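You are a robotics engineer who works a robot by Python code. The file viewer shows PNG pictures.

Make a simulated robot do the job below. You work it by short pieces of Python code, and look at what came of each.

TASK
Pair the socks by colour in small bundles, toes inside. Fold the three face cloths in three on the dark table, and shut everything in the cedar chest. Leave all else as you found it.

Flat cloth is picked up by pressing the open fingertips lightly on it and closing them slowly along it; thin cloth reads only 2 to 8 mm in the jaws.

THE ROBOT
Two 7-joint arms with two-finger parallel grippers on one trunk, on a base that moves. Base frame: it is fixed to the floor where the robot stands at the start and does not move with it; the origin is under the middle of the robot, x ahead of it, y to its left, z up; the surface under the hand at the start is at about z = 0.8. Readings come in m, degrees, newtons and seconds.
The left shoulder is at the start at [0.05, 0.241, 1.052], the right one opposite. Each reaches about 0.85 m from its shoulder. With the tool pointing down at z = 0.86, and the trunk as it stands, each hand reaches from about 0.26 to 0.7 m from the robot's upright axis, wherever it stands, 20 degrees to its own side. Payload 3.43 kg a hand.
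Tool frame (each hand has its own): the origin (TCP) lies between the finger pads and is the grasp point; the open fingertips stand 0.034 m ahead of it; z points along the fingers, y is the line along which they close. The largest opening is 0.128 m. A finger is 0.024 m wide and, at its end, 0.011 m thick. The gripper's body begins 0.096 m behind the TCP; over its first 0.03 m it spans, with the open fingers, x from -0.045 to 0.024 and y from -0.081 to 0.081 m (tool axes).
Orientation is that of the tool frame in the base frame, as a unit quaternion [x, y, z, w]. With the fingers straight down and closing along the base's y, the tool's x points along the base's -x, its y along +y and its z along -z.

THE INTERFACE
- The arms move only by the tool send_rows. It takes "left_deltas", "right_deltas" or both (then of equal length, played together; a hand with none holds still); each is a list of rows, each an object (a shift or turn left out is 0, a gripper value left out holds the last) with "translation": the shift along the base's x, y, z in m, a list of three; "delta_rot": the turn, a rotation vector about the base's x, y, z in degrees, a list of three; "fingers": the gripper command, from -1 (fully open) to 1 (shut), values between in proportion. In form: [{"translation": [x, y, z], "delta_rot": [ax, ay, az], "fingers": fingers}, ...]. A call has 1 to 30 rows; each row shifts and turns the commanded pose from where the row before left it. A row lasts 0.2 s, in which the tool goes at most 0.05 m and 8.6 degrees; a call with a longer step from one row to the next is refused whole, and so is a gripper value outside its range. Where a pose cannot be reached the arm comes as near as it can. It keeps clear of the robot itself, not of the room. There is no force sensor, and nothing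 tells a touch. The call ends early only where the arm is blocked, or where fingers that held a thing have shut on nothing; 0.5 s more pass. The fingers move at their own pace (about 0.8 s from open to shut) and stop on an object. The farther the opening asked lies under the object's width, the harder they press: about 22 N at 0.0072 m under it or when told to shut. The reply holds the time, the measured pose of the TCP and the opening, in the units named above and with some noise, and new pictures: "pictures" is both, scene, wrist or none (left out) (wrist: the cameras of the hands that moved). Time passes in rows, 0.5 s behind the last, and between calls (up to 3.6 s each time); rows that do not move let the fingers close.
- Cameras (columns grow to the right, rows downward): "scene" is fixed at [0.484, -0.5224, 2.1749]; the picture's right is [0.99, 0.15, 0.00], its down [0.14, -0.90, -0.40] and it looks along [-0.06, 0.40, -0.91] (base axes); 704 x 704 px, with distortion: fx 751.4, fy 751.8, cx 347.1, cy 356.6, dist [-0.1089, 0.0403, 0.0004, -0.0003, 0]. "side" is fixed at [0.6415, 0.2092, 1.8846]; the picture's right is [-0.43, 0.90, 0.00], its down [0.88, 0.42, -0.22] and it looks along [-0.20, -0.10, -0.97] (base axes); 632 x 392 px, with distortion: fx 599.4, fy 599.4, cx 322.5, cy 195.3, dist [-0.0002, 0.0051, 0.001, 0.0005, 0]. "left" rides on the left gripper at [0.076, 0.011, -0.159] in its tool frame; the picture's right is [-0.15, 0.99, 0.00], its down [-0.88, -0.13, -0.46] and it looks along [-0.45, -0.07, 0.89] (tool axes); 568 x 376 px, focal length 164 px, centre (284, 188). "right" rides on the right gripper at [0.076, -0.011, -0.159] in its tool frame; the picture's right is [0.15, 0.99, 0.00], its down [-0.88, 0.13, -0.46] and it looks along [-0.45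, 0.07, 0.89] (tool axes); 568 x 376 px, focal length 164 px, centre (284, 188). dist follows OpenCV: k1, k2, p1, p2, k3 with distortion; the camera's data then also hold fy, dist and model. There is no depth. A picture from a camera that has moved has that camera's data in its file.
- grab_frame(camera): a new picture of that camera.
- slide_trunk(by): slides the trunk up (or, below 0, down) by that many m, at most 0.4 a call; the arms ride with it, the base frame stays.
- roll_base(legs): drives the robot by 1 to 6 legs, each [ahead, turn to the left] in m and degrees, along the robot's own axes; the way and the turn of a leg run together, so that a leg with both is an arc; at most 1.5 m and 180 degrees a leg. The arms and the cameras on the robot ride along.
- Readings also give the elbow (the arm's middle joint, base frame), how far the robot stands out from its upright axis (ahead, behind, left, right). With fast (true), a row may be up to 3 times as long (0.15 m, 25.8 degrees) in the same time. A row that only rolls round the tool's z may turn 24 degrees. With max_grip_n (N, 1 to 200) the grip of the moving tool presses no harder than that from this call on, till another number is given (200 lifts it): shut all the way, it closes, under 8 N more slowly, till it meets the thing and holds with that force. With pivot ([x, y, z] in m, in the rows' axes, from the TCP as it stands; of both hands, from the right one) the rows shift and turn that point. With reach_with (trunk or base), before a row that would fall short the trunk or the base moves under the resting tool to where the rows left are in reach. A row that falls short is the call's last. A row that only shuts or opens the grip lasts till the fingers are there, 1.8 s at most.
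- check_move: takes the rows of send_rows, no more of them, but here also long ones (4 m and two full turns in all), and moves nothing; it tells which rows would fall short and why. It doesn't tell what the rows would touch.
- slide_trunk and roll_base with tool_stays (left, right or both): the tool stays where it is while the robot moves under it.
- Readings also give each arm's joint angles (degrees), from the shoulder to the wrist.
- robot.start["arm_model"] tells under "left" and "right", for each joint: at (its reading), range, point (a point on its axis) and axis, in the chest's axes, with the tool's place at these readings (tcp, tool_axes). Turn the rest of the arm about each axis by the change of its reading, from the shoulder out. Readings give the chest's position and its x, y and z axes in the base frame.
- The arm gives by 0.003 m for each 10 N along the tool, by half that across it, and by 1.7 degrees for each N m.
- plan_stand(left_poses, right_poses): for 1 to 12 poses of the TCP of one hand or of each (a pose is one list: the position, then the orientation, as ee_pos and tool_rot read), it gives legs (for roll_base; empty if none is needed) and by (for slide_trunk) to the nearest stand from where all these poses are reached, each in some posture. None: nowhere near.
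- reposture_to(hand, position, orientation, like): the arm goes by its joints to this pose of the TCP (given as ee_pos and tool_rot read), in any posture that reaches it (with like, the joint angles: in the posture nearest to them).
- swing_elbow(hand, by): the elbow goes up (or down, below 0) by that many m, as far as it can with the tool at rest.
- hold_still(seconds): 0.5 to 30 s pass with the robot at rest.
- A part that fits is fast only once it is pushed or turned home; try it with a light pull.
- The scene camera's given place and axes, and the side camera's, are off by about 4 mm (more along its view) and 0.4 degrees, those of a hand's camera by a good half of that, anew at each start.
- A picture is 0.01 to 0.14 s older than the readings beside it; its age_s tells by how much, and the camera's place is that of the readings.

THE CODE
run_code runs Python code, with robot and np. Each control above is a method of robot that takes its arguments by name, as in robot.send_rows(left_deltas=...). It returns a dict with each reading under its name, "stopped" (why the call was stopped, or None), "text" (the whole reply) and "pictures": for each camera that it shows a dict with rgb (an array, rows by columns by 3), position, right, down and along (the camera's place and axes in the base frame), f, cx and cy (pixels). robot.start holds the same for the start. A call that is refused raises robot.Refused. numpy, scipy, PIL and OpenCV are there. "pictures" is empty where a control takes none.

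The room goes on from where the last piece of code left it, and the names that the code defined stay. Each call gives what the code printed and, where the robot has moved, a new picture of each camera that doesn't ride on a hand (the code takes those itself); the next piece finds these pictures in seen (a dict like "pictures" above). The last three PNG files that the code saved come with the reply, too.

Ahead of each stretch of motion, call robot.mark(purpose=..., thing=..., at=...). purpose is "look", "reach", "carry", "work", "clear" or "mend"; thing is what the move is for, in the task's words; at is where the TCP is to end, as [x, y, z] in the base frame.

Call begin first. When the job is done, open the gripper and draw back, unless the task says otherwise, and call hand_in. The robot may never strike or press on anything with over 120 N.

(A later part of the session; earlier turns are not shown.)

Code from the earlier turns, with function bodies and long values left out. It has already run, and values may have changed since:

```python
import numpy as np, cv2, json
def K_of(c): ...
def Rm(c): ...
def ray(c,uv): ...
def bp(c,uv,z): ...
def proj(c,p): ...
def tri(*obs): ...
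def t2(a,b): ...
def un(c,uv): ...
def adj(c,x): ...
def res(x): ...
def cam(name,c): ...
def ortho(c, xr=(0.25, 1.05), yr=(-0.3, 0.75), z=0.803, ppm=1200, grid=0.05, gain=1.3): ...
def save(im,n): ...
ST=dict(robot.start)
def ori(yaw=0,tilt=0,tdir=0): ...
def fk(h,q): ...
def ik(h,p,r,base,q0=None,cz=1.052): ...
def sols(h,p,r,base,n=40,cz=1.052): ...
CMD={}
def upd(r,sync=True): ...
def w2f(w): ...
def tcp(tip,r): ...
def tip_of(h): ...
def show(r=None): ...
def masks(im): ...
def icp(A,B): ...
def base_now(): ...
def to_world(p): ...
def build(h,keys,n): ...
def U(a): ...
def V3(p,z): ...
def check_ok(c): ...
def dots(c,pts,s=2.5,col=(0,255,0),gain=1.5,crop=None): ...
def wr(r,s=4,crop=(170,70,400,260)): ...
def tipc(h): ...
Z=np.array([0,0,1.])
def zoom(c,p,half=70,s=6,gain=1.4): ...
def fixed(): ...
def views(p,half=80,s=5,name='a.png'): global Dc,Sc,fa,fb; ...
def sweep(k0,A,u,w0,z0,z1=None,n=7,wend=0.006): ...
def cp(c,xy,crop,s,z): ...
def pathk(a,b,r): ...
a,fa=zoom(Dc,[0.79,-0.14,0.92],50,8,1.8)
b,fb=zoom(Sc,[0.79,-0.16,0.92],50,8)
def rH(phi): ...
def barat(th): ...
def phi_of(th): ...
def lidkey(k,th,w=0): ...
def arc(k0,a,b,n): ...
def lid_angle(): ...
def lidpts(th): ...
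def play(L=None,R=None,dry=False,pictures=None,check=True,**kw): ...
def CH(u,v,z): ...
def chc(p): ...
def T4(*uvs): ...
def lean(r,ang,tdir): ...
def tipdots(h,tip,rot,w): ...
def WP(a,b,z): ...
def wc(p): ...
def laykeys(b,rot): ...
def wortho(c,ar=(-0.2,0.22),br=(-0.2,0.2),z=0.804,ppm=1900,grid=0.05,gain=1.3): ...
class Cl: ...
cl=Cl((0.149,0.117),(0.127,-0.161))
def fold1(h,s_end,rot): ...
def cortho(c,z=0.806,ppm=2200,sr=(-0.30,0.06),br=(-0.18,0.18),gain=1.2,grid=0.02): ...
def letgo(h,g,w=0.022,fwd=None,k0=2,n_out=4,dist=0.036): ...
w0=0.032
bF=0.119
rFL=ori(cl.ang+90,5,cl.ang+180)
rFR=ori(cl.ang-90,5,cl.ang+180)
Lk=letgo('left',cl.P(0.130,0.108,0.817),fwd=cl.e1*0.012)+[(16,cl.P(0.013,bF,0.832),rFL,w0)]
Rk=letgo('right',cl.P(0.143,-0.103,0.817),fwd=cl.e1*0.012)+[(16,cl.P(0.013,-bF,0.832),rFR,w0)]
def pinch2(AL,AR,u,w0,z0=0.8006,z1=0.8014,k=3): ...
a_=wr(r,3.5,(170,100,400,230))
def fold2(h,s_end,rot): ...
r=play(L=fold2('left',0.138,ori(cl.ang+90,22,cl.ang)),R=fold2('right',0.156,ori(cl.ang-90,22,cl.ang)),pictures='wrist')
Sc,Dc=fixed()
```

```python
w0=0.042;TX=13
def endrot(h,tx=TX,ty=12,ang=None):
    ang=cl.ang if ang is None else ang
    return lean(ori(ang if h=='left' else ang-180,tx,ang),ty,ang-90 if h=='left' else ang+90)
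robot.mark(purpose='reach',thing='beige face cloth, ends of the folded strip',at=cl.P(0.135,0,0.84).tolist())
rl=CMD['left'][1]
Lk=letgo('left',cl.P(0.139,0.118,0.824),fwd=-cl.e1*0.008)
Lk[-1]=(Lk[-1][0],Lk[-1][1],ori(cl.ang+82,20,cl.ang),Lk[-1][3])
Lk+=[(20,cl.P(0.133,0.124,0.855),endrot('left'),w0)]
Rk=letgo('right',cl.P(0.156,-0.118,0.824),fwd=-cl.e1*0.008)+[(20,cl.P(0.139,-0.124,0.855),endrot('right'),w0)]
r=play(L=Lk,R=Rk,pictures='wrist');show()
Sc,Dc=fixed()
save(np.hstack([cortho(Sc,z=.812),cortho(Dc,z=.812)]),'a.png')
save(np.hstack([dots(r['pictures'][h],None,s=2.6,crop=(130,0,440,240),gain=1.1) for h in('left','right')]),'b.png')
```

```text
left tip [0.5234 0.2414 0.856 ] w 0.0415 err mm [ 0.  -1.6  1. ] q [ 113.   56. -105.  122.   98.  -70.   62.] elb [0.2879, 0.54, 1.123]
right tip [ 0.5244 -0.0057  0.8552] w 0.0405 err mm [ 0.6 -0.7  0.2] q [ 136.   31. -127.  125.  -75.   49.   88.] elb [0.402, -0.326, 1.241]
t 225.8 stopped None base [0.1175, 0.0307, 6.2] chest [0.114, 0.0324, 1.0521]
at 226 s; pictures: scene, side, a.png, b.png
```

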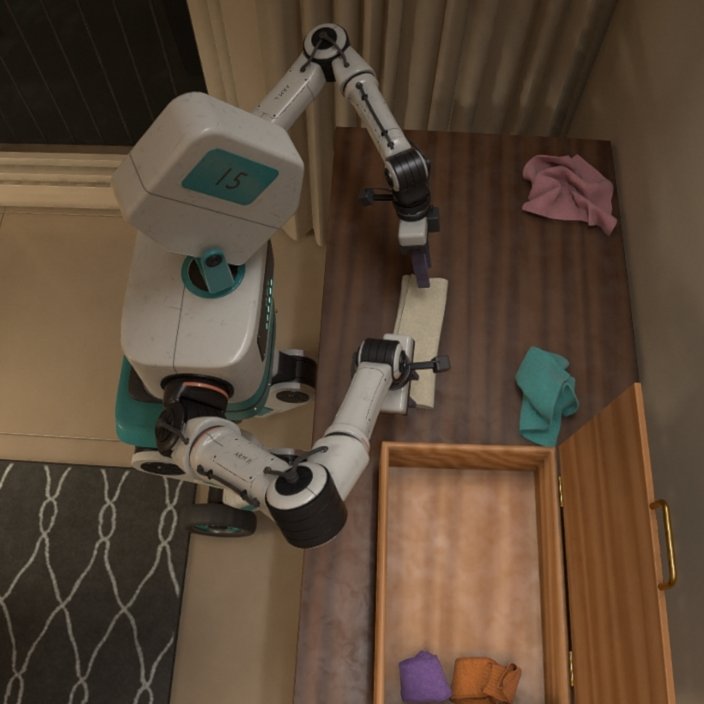

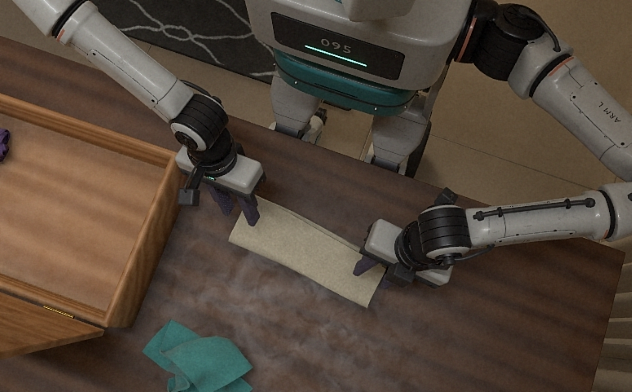

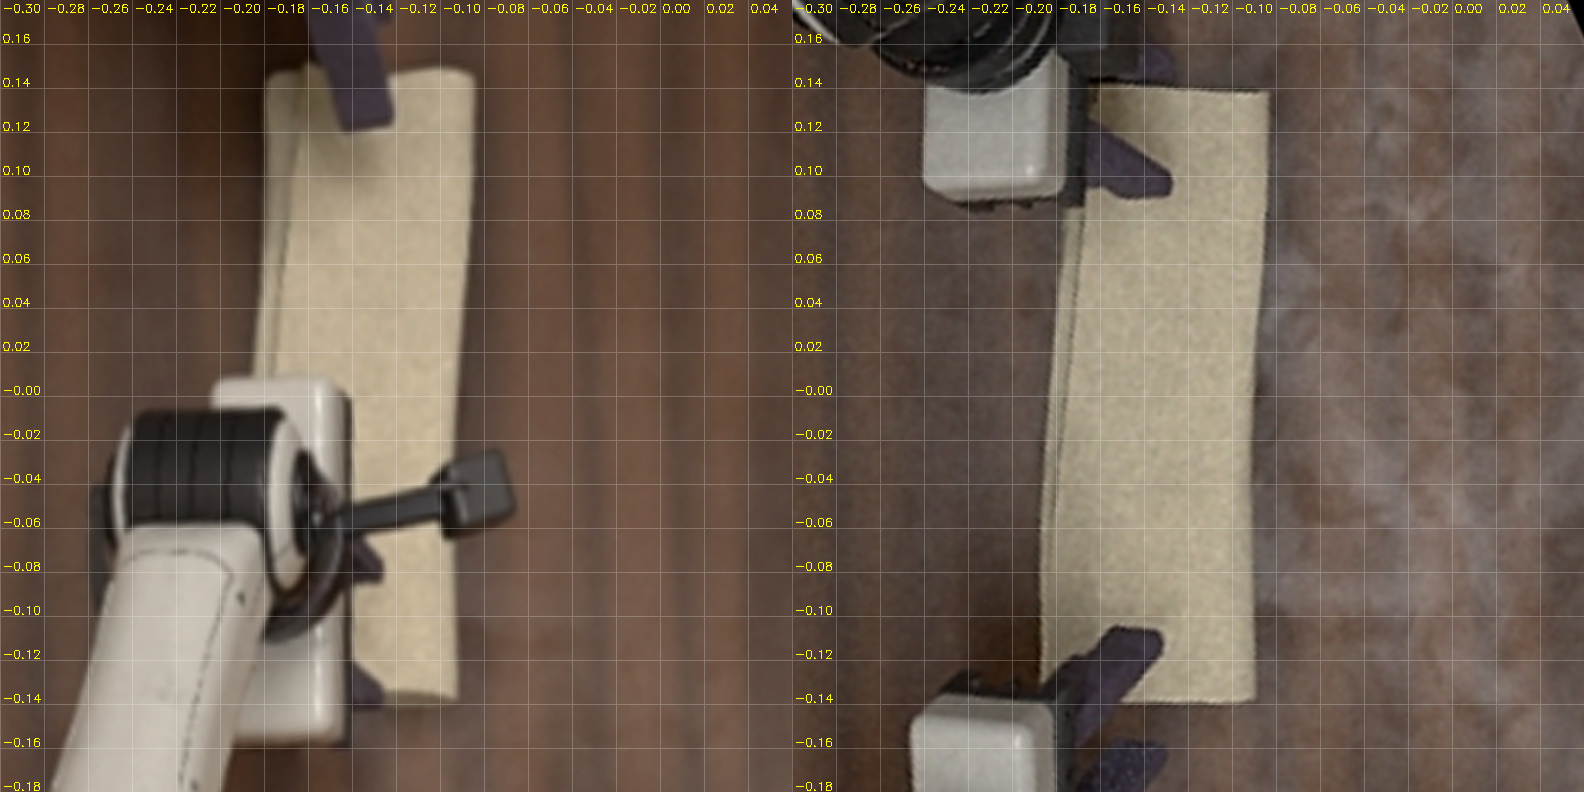

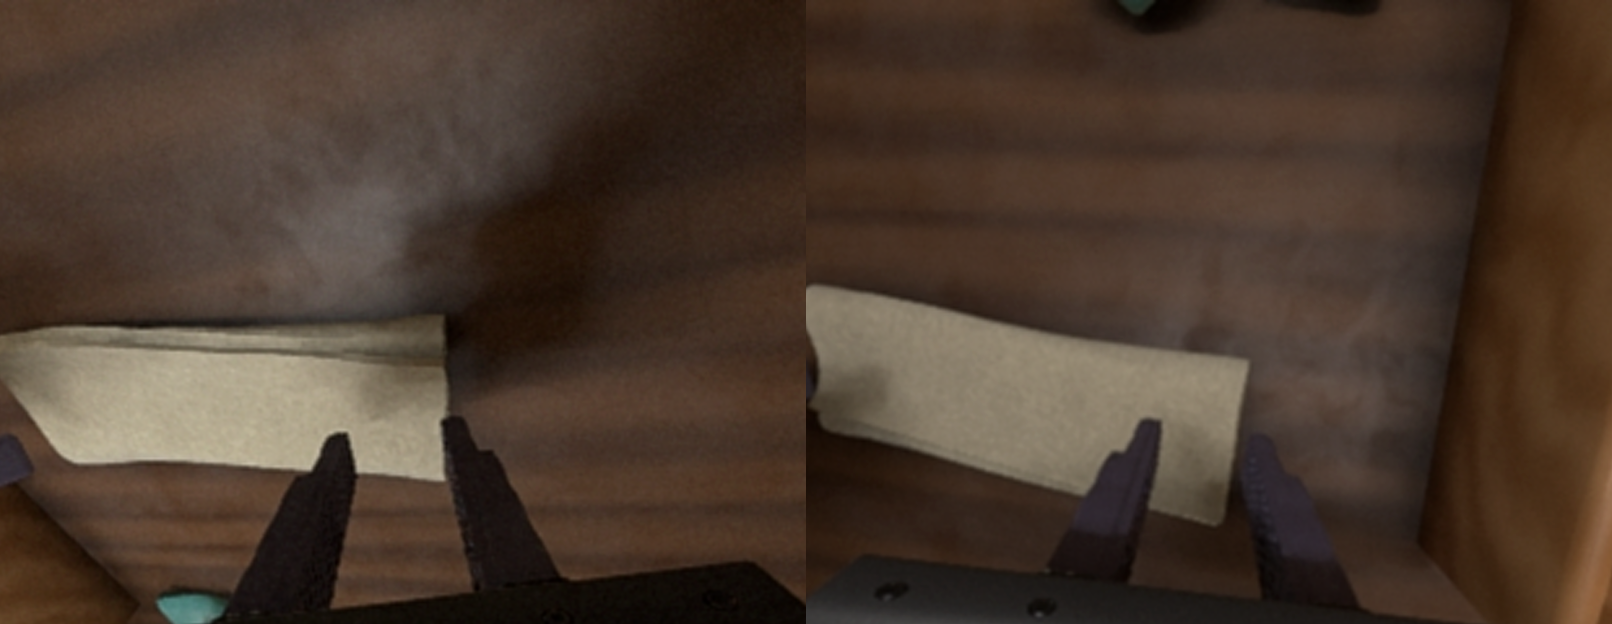

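```python
def endpinch(sL,bL,sR,bR,w0=0.042):
    AL=cl.P(sL-0.004,bL+0.004-w0,0);AR=cl.P(sR-0.004,bR-0.004+w0,0)
    return pinch2(AL,AR,(cl.e2,-cl.e2),w0,0.808,0.8095,k=4)
r=play(**endpinch(0.130,0.140,0.139,-0.139),pictures='wrist');show();a_=wr(r,3.5,(170,90,400,230))
assert min(ST['left_width'],ST['right_width'])>0.006
robot.mark(purpose='carry',thing='beige face cloth, to the cedar chest',at=CH(0.185,0.165,0.86).tolist())
gL,gR=tipc('left'),tipc('right')
r=play(L=[(7,gL+Z*0.16,endrot('left',TX,3),0)],R=[(7,gR+Z*0.16,endrot('right',TX,3),0)],pictures='wrist');show()
save(np.vstack([a_,wr(r,3.5,(170,90,400,230))]),'b.png')
views(cl.P(0.135,0,0.95),100,4)
```

```text
left tip [0.5316 0.223  0.8114] w 0.0061 err mm [ 0.6 -0.9  1.9] q [ 108.   52. -107.  122.   90.  -66.   67.] elb [0.312, 0.529, 1.108]
right tip [0.528  0.0146 0.8108] w 0.0082 err mm [ 0.6 -1.1  1.3] q [ 128.   26. -127.  124.  -85.   46.   96.] elb [0.432, -0.301, 1.218]
t 229.4 stopped None base [0.1175, 0.0307, 6.2] chest [0.1137, 0.0323, 1.0518]
left tip [0.5307 0.2222 0.9702] w 0.0048 err mm [-0.2 -1.7  0.7] q [126.  42. -98. 111. 110. -88.  64.] elb [0.317, 0.49, 1.192]
right tip [0.5276 0.0147 0.9698] w 0.0078 err mm [ 0.3 -1.   0.3] q [ 141.   23. -113.  109.  -58.   73.   79.] elb [0.387, -0.288, 1.275]
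t 231.5 stopped None base [0.1175, 0.0307, 6.2] chest [0.114, 0.0323, 1.0524]
at 232 s; pictures: scene, side, b.png, a.png
```

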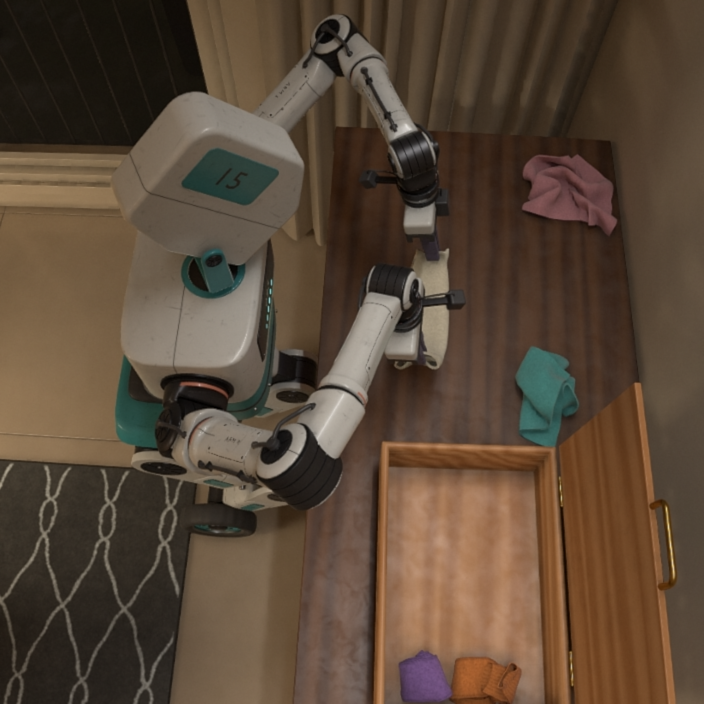

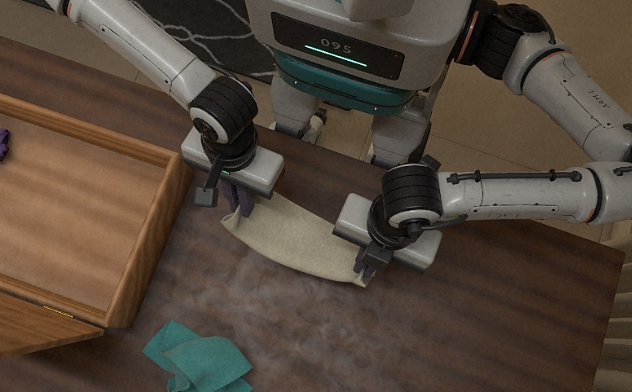

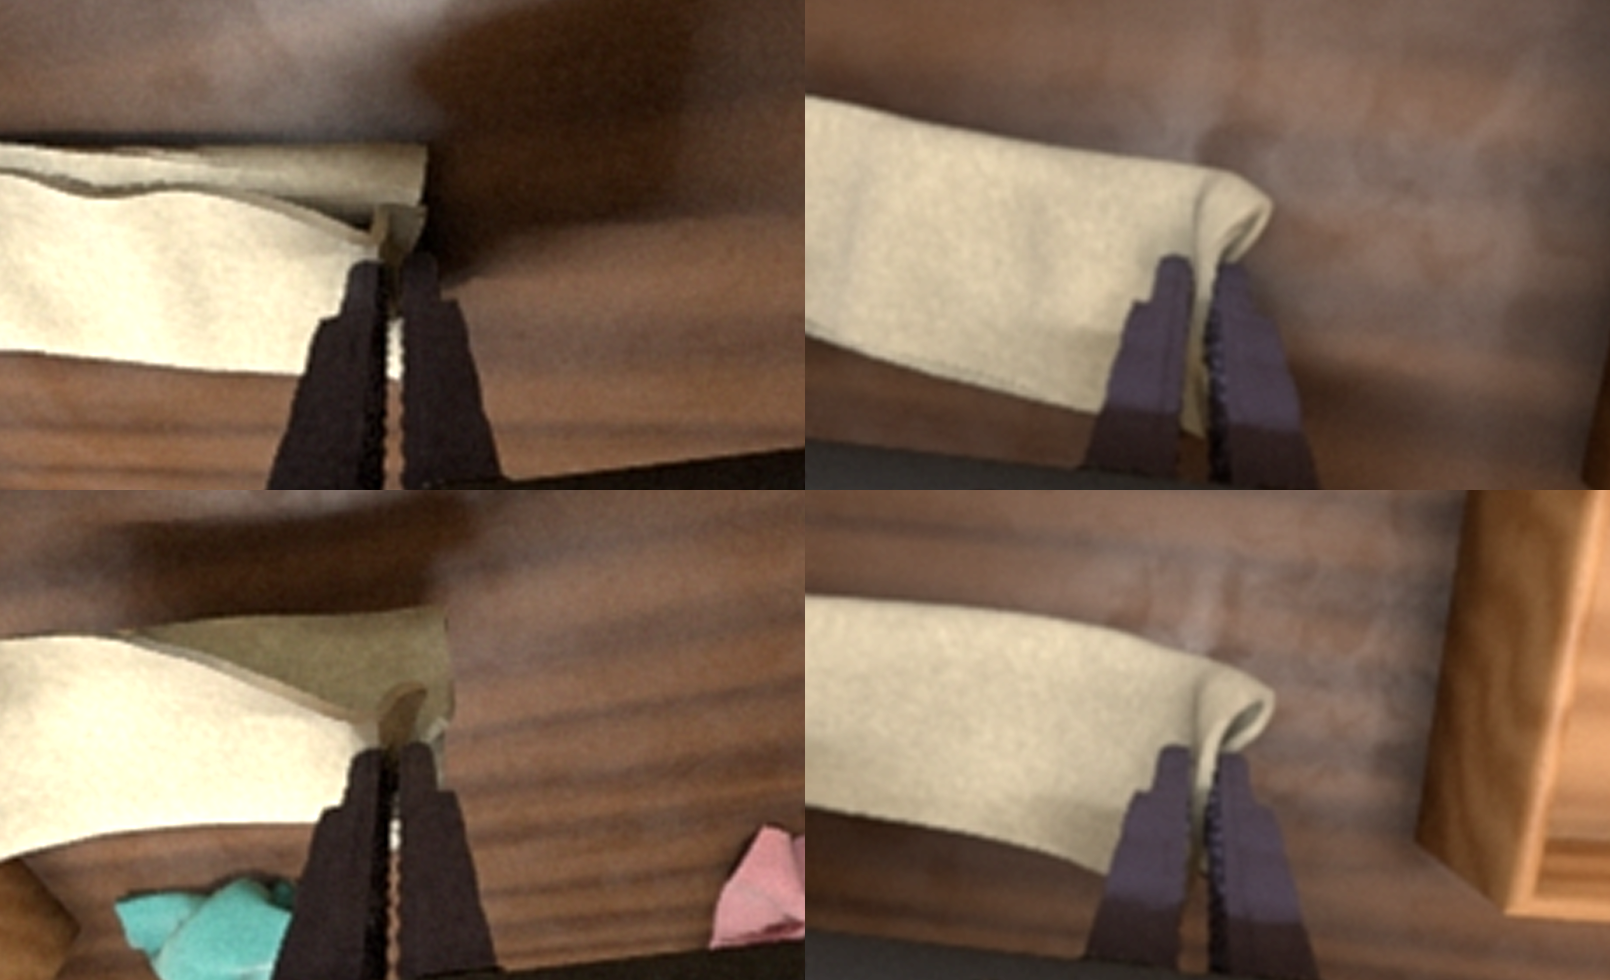

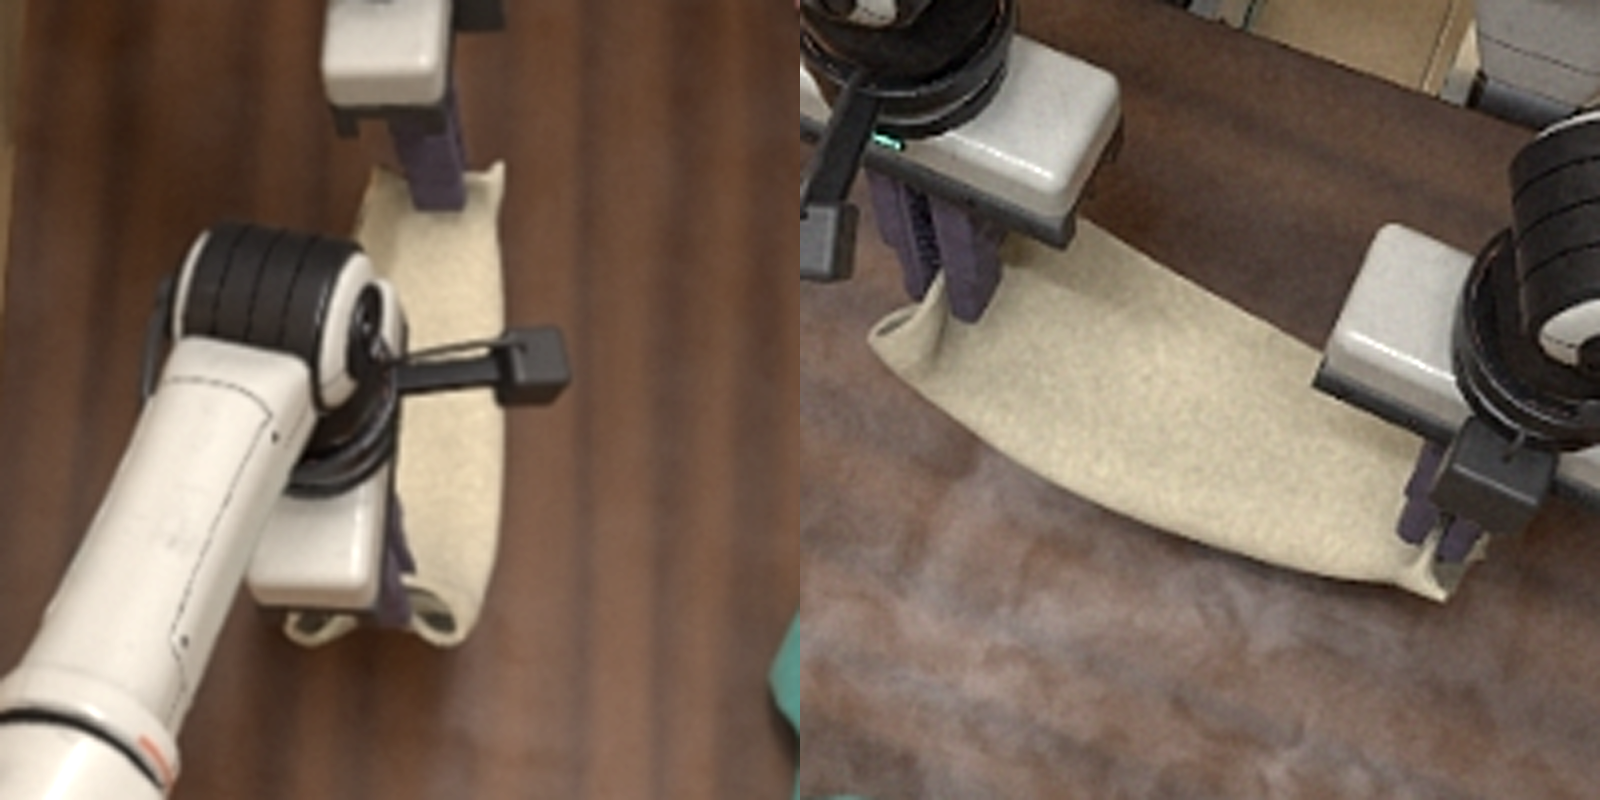

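```python
l_=r['pictures']['left']
uv=np.array([170,90])+(np.array([442,608-490])+.5)/3.5-.5
for z in(0.95,0.93,0.91,0.89,0.87): print(z,cl.C(bp(l_,uv,z)))
print(cl.C(tipc('left')))
save(dots(l_,None,s=4,crop=(120,40,420,240),gain=1.3),'b.png')
save(zoom(Dc,tipc('left'),45,9,1.6)[0],'c.png')
```

```text
0.95 [0.178  0.1238 0.95  ]
0.93 [0.1711 0.1239 0.93  ]
0.91 [0.1642 0.1241 0.91  ]
0.89 [0.1573 0.1242 0.89  ]
0.87 [0.1503 0.1243 0.87  ]
[0.126  0.1045 0.9695]
at 232 s; pictures: b.png, c.png
```

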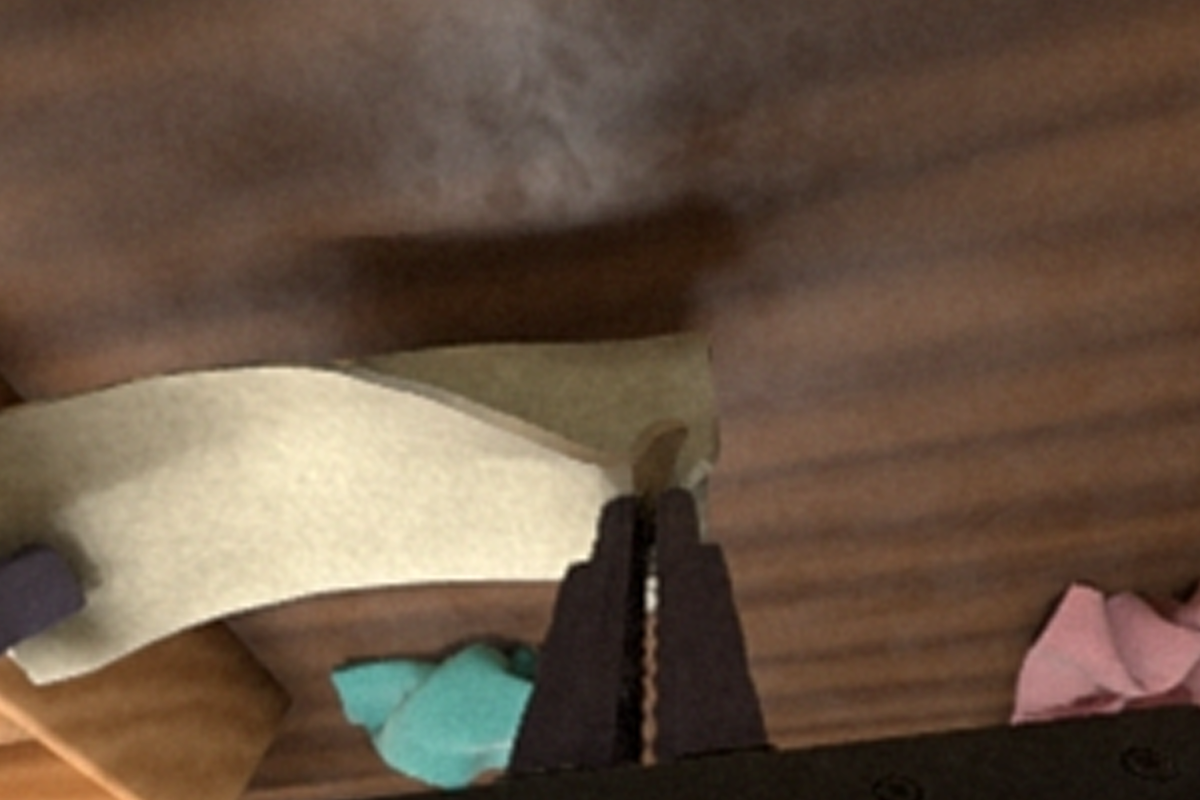

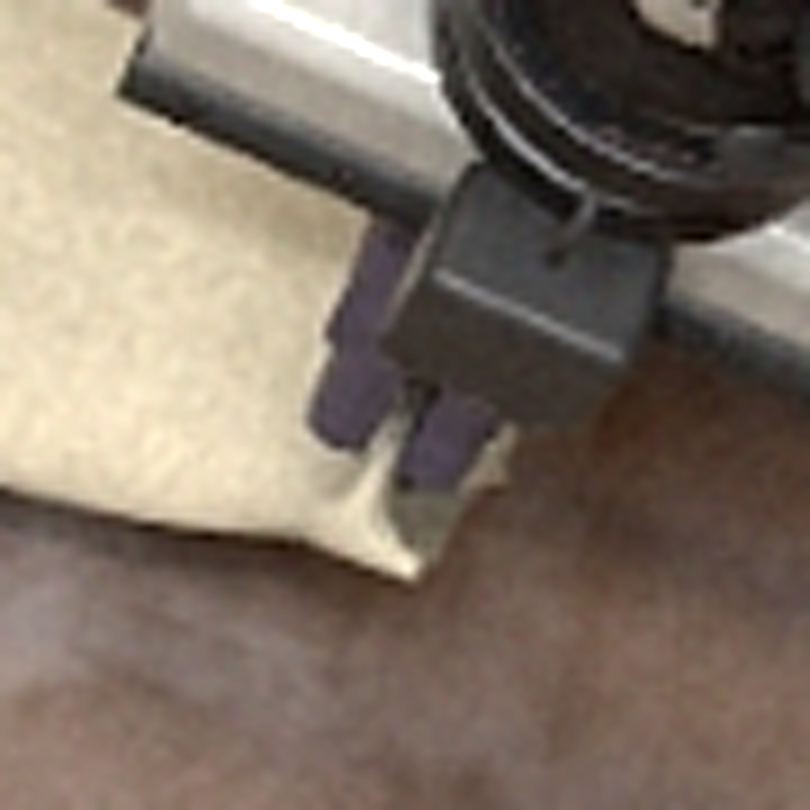

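```python
import inspect
show()
print(gL,gR)
```

```text
left tip [0.5307 0.2222 0.9702] w 0.0048 err mm [-0.2 -1.7  0.7] q [126.  42. -98. 111. 110. -88.  64.] elb [0.317, 0.49, 1.192]
right tip [0.5276 0.0147 0.9698] w 0.0078 err mm [ 0.3 -1.   0.3] q [ 141.   23. -113.  109.  -58.   73.   79.] elb [0.387, -0.288, 1.275]
t 231.5 stopped None base [0.1175, 0.0307, 6.2] chest [0.114, 0.0323, 1.0524]
[0.5309 0.2238 0.8095] [0.5273 0.0156 0.8095]
at 232 s; pictures: none, as the robot has not moved
```

```python
views([0.53,0.14,0.93],half=110,s=4)
rl=robot.grab_frame(camera='left');rr_=robot.grab_frame(camera='right')
print(rl.keys())
def getc(r,n): return r['pictures'][n]
save(np.hstack([dots(getc(rl,'left'),None,s=2),dots(getc(rr_,'right'),None,s=2)]),'b.png')
save(np.clip(cv2.resize(Sc['rgb'],None,fx=1.7,fy=1.7)*1.3,0,255).astype('u1'),'c.png')
```

```text
dict_keys(['stopped', 'text', 'taken', 'pictures'])
at 233 s; pictures: a.png, c.png
```

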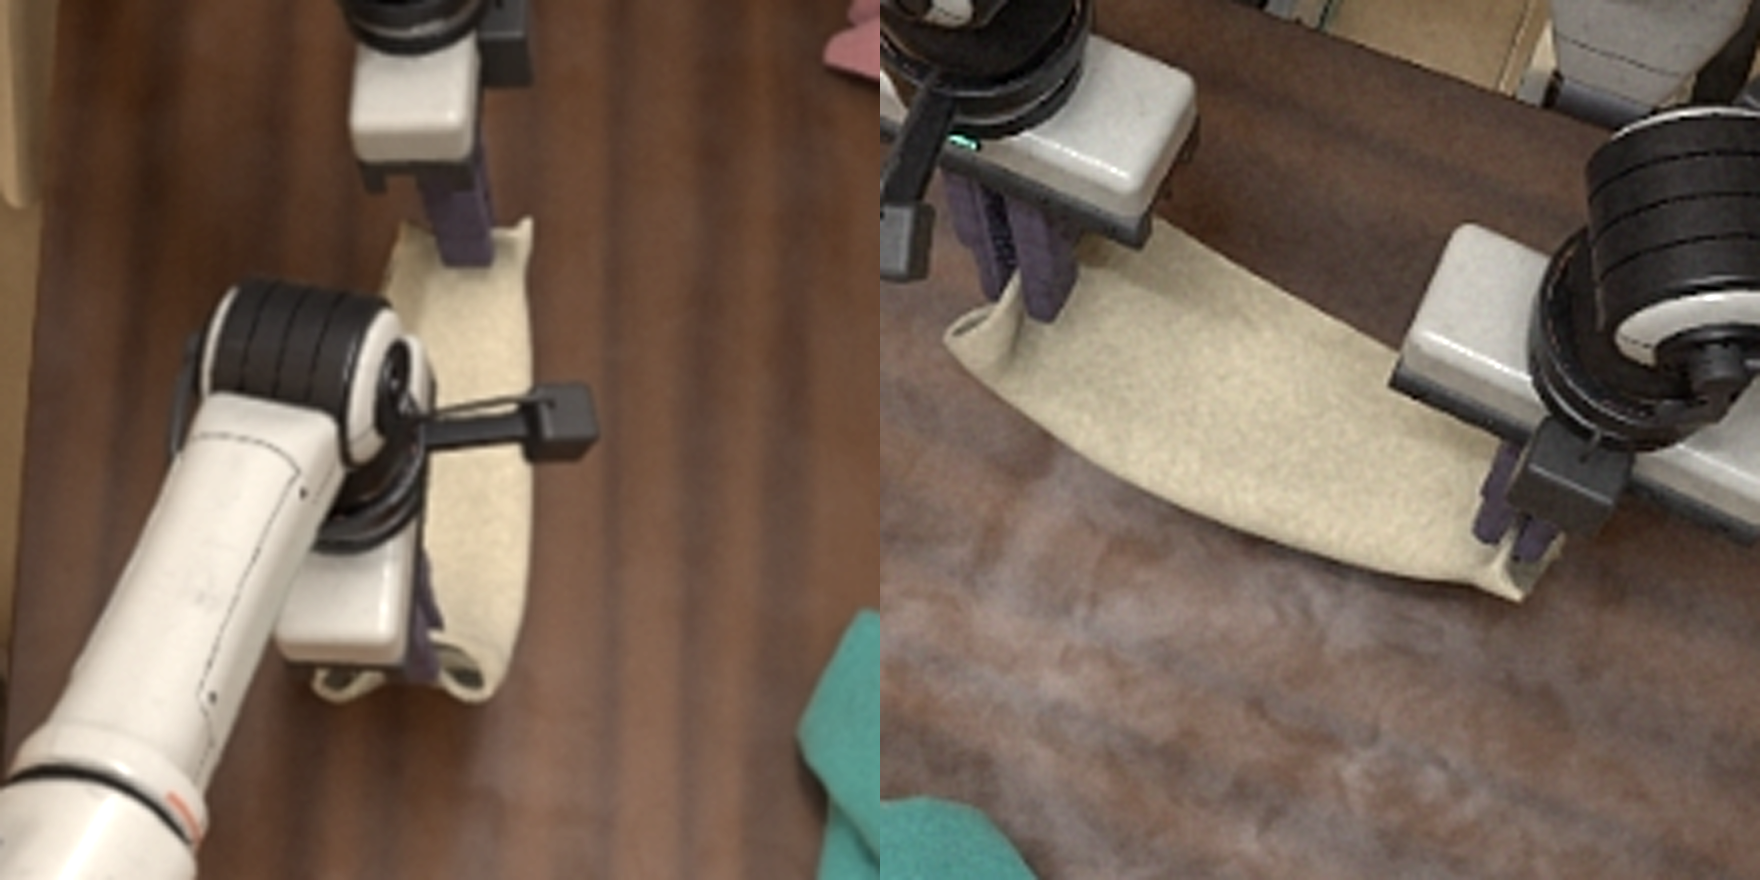

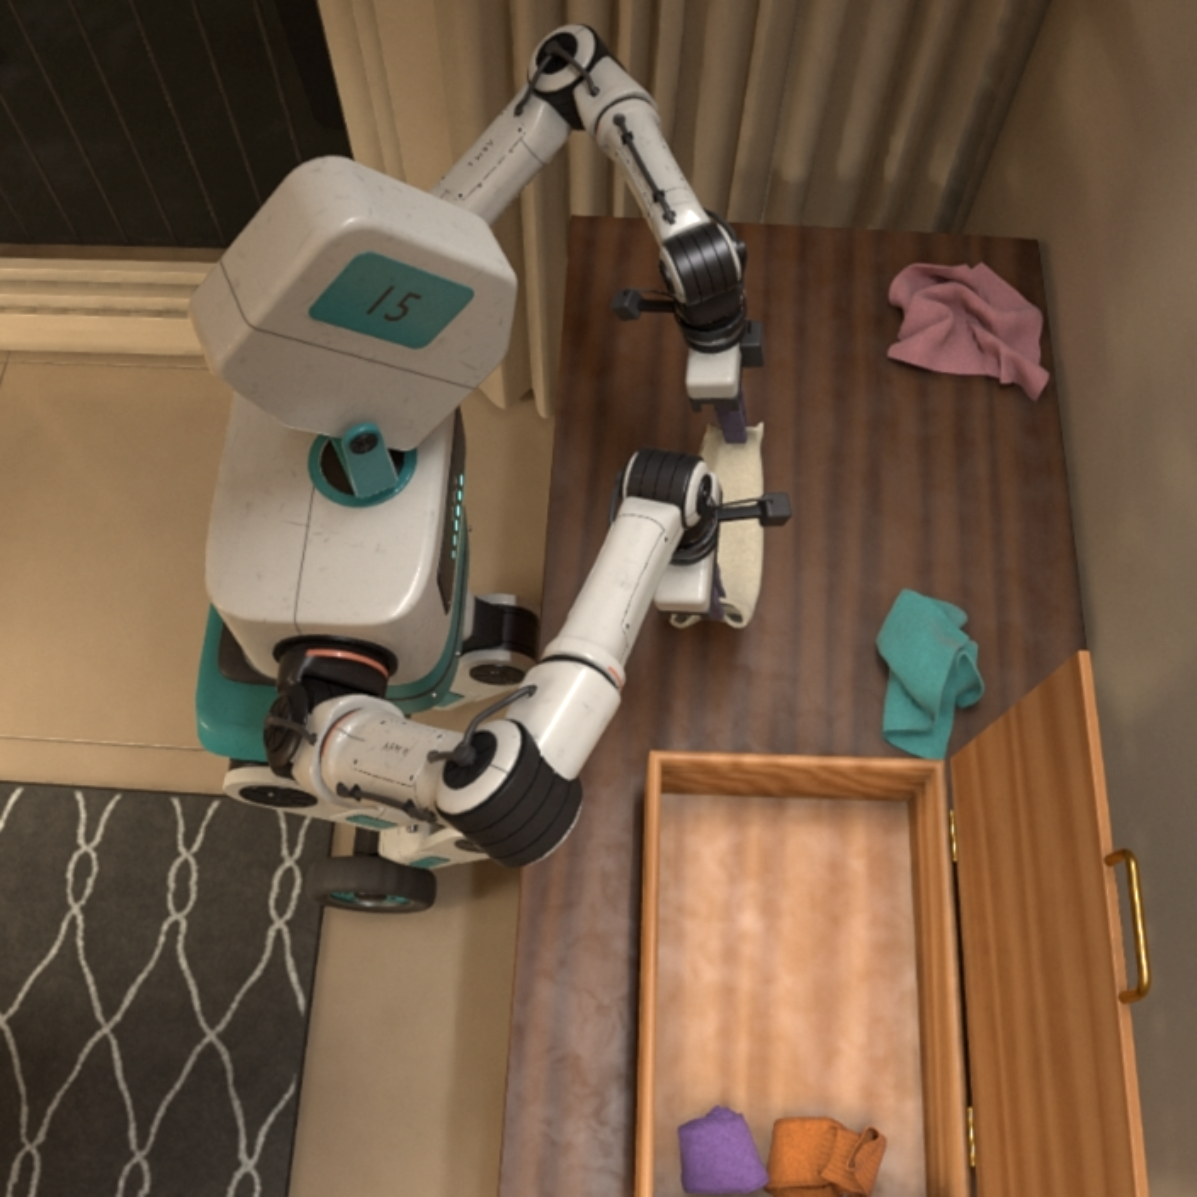

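```python
save(np.vstack([dots(getc(rl,'left'),None,s=2.2),dots(getc(rr_,'right'),None,s=2.2)]),'d.png')
```

```text
at 233 s; pictures: d.png
```

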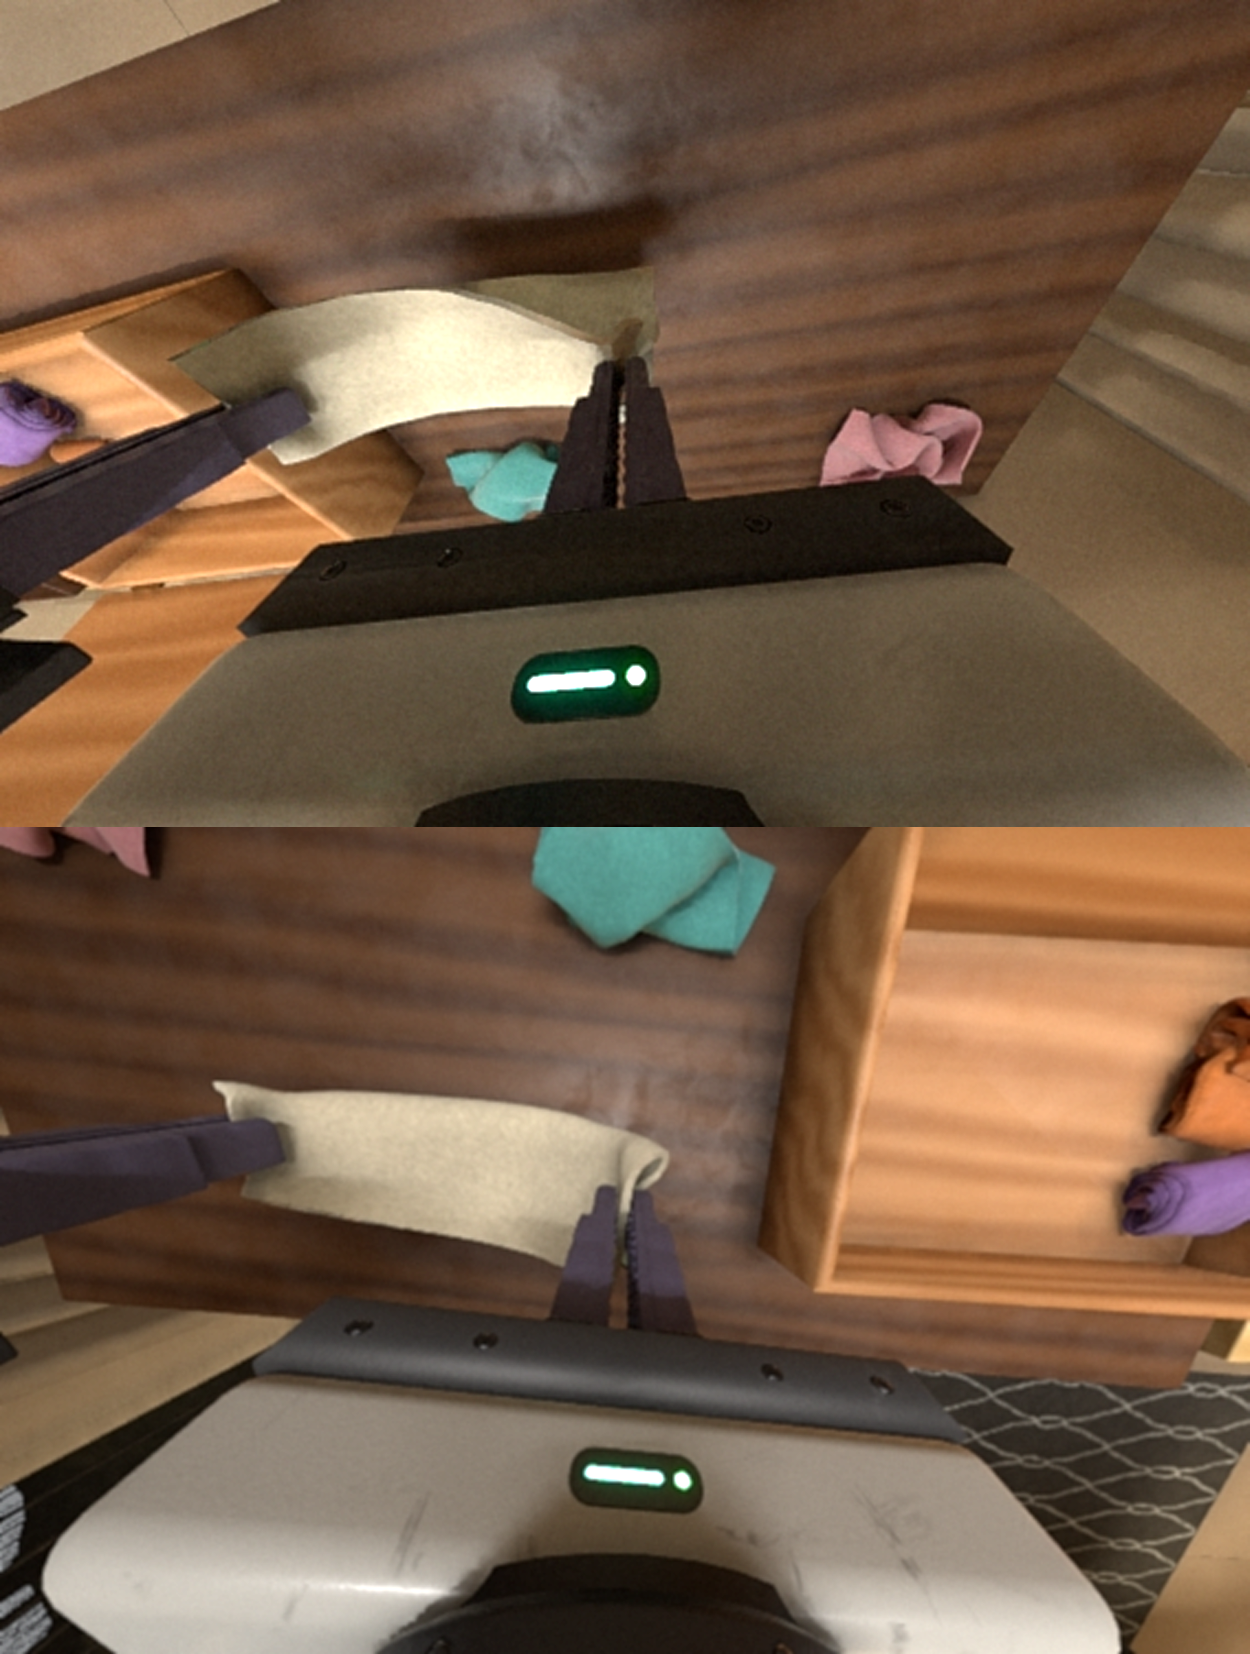

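```python
fw=cl.e1*0  # placeholder
print(cl.e1,cl.e2,cl.C(gL),cl.C(gR))
F=V3(U(cl.ang)[:2],0) if False else np.array([np.cos(np.radians(cl.ang)),np.sin(np.radians(cl.ang)),0])
Yl=np.array([-F[1],F[0],0])
gL2=V3(gL+F*0.02,0.813);gR2=V3(gR+F*0.02,0.812)
robot.mark(purpose='mend',thing='beige face cloth',at=tcp(gL2,endrot('left')).tolist())
L=[(4,V3(gL-F*0.004,0.868),None,0),(7,V3(gL+F*0.014,0.832),None,0),(10,gL2,endrot('left'),0),
   (11,gL2+Yl*0.003,None,0.016),(13,gL2+Yl*0.016+Z*0.002,None,0.046),(16,gL2+Yl*0.022+Z*0.03,None,0.048)]
R=[(4,V3(gR-F*0.004,0.868),None,0),(7,V3(gR+F*0.014,0.832),None,0),(10,gR2,endrot('right',13,8),0)]
r=play(L=L,R=R,pictures='wrist');show()
views(gL2,half=70,s=6)
save(wr(r,s=3.5,crop=(150,60,410,260)),'b.png')
```

```text
[0.9997 0.0257 0.    ] [-0.0257  0.9997  0.    ] [0.126  0.1045 0.8095] [ 0.135  -0.1035  0.8095]
left tip [0.5504 0.2453 0.8438] w 0.0462 err mm [ 0.1 -1.   0.8] q [ 111.   54. -106.  117.   97.  -69.   59.] elb [0.301, 0.533, 1.12]
right tip [0.5477 0.0156 0.814 ] w 0.0078 err mm [ 0.4 -0.5  2. ] q [ 128.   22. -126.  118.  -80.   50.   91.] elb [0.438, -0.28, 1.221]
t 236.4 stopped None base [0.1175, 0.0307, 6.2] chest [0.1138, 0.0322, 1.0524]
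at 236 s; pictures: scene, side, a.png, b.png
```

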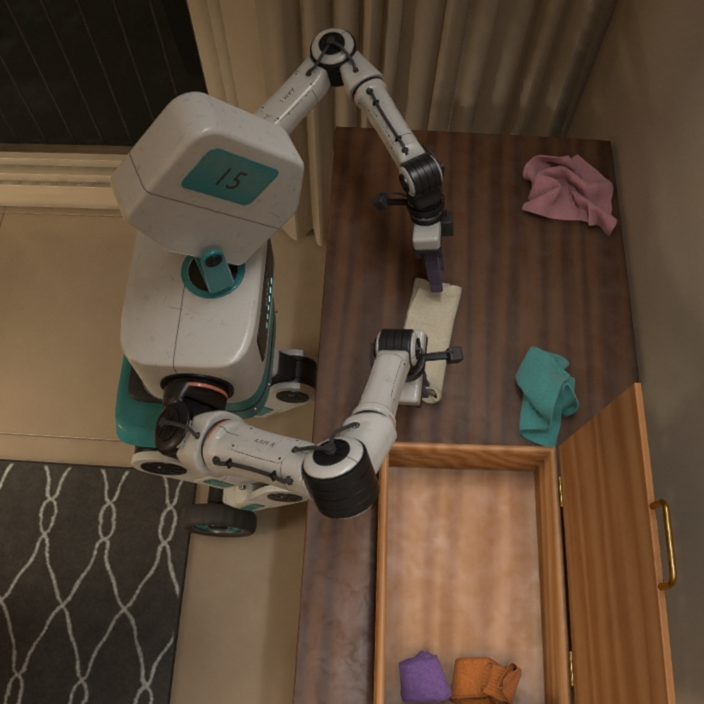

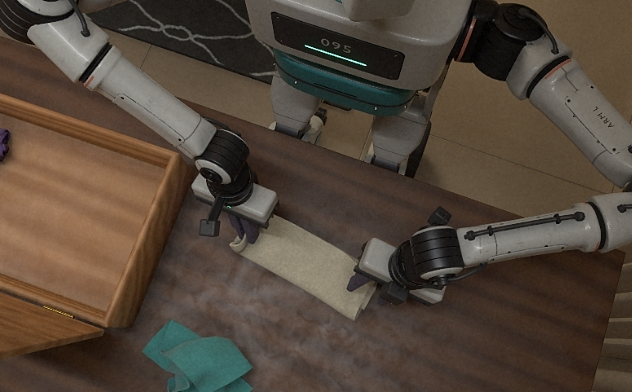

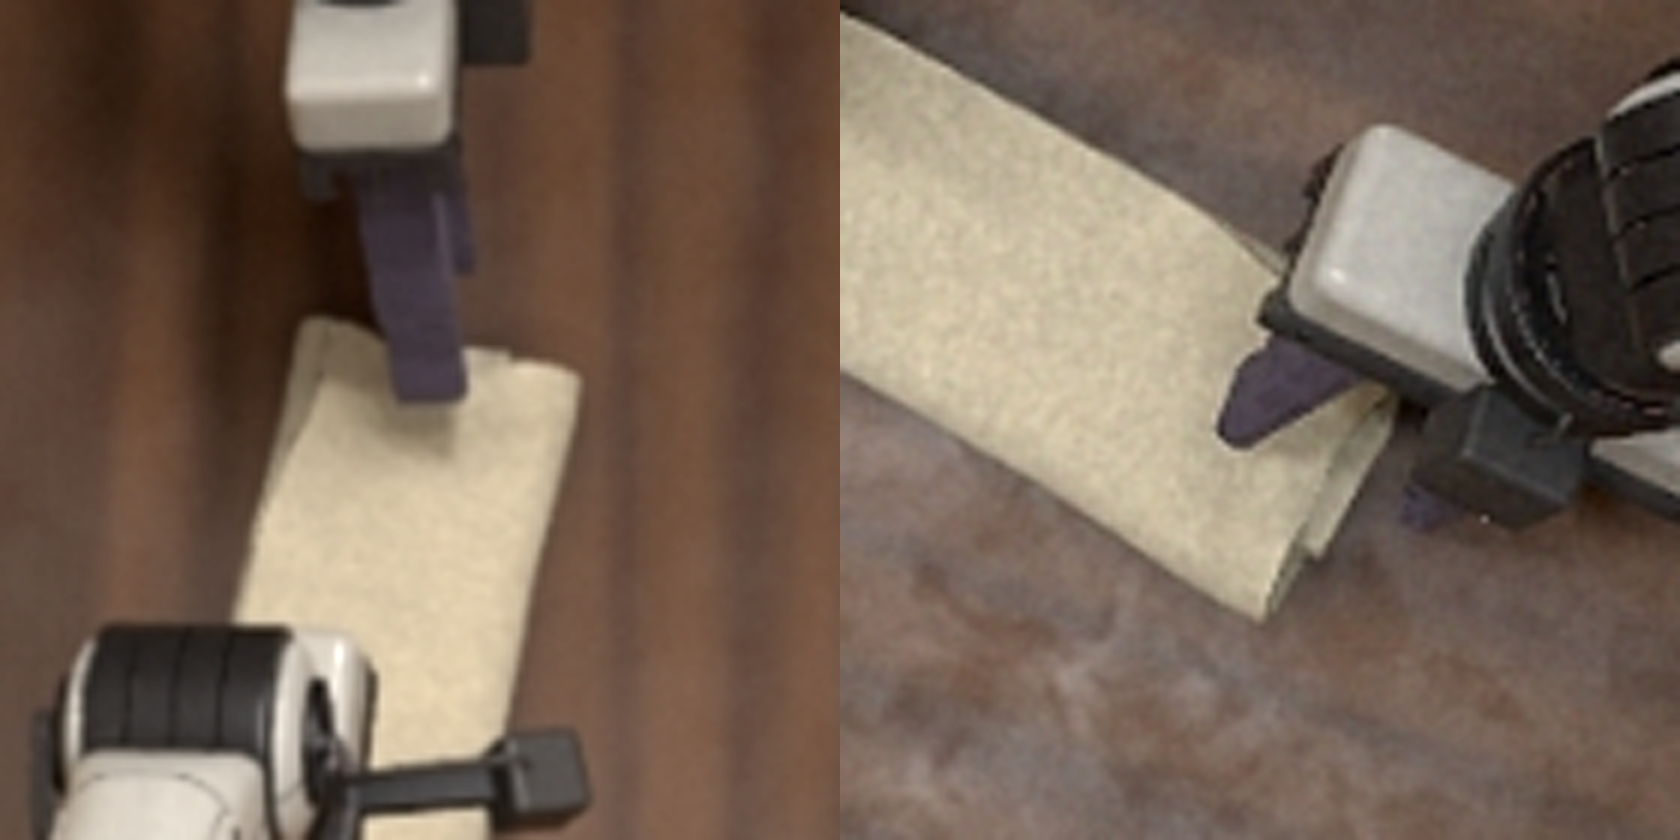

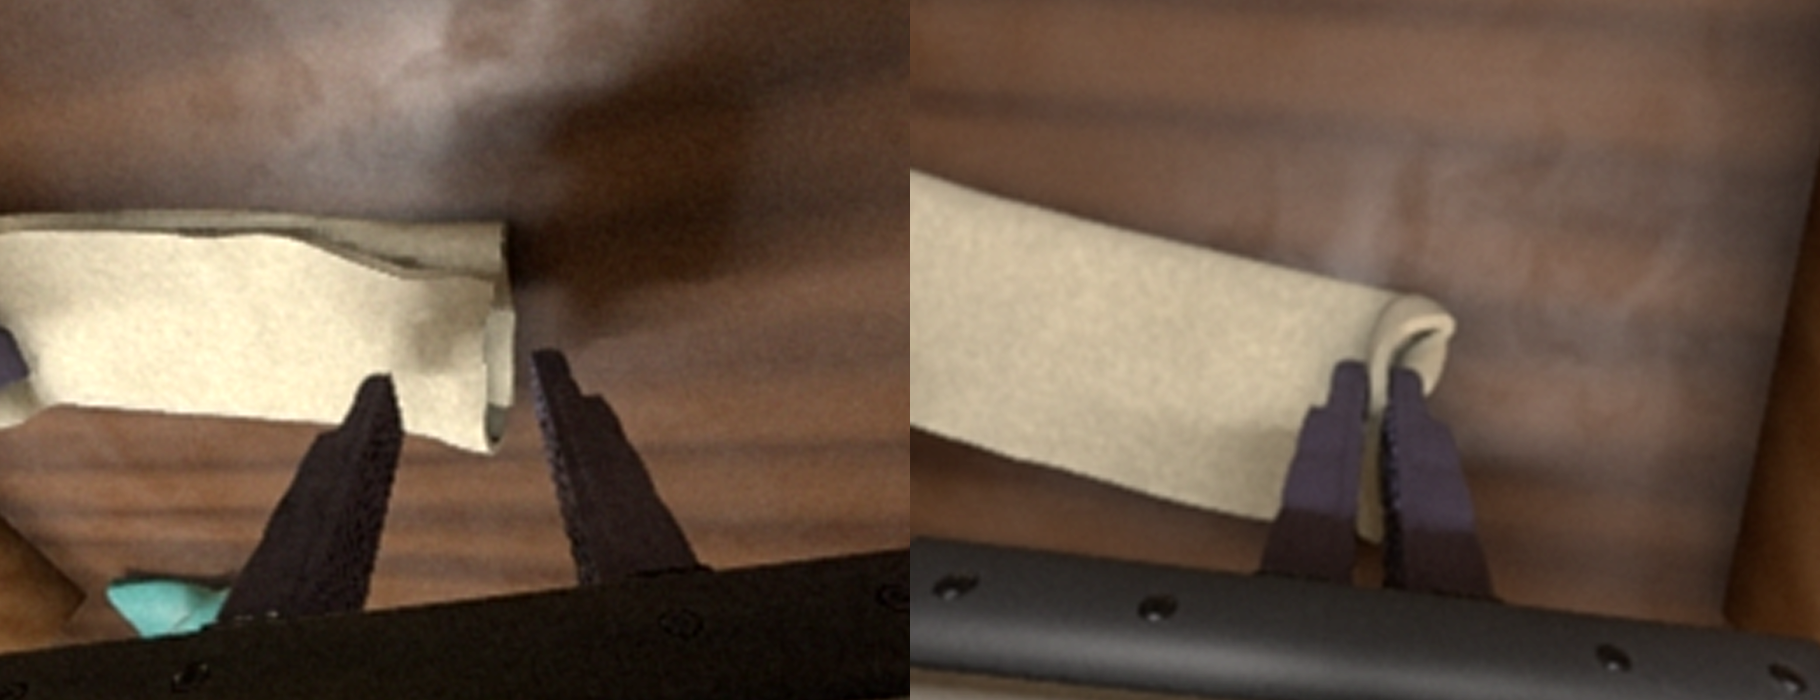

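```python
lc3=r['pictures']['left']
def wpx(x,y,s=3.5,crop=(150,60)): return np.array([crop[0]+(x+.5)/s-.5,crop[1]+(y+.5)/s-.5])
for name,pa,pb,pw in [('mid corner',(508,352),(1318-840,555),(513,403)),('far fold',(580,375),(1265-840,620),(492,452)),('near fold',(305,320),None,(503,224)),('top corner',(330,338),None,(492,282))]:
    obs=[(Sc,fa(*pa)),(lc3,wpx(*pw))]
    if pb: obs.append((Dc,fb(*pb)))
    t=tri(*obs);print(name,t, cl.C(t[0]) if isinstance(t,tuple) else cl.C(t))
    print('  bp wrist',cl.C(bp(lc3,wpx(*pw),0.808)))
print(cl.C(tipc('left')))
```

```text
mid corner (array([0.5761, 0.2555, 0.8146]), [0.0015, 0.0007, 0.0019]) [0.08   0.1351 0.8146]
  bp wrist [0.0759 0.134  0.808 ]
far fold (array([0.6001, 0.2472, 0.8201]), [0.0013, 0.0025, 0.0016]) [0.0562 0.1261 0.8201]
  bp wrist [0.0474 0.1211 0.808 ]
near fold (array([0.5027, 0.2582, 0.8136]), [0.002, 0.002]) [0.1533 0.1397 0.8136]
  bp wrist [0.1533 0.138  0.808 ]
top corner (array([0.516 , 0.2518, 0.8197]), [0.0027, 0.0027]) [0.1402 0.1329 0.8197]
  bp wrist [0.1323 0.1315 0.808 ]
[0.106  0.1265 0.843 ]
at 236 s; pictures: none, as the robot has not moved
```

```python
w0=0.048
AL=cl.P(0.102,0.1465-w0,0)
rotL=endrot('left',11,14)
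robot.mark(purpose='mend',thing='beige face cloth',at=tcp(V3(AL+Yl*0.003,0.809),rotL).tolist())
r=play(L=[(2,V3(AL+Yl*w0/2,0.822),rotL,w0),(4,V3(AL+Yl*w0/2,0.8075),rotL,w0)],pictures='wrist');show()
views(gL2,half=50,s=8)
save(wr(r,s=5,crop=(190,80,380,230)),'b.png')
```

```text
left tip [0.5546 0.2412 0.8101] w 0.0462 err mm [ 0.3 -1.4  2.6] q [ 106.   52. -107.  114.   96.  -65.   57.] elb [0.31, 0.531, 1.104]
right tip [0.5476 0.0155 0.8143] w 0.0078 err mm [ 0.2 -0.6  2.3] q [ 128.   22. -126.  118.  -80.   50.   91.] elb [0.438, -0.28, 1.221]
t 237.5 stopped None base [0.1175, 0.0307, 6.2] chest [0.1135, 0.0321, 1.0525]
at 238 s; pictures: scene, side, a.png, b.png
```

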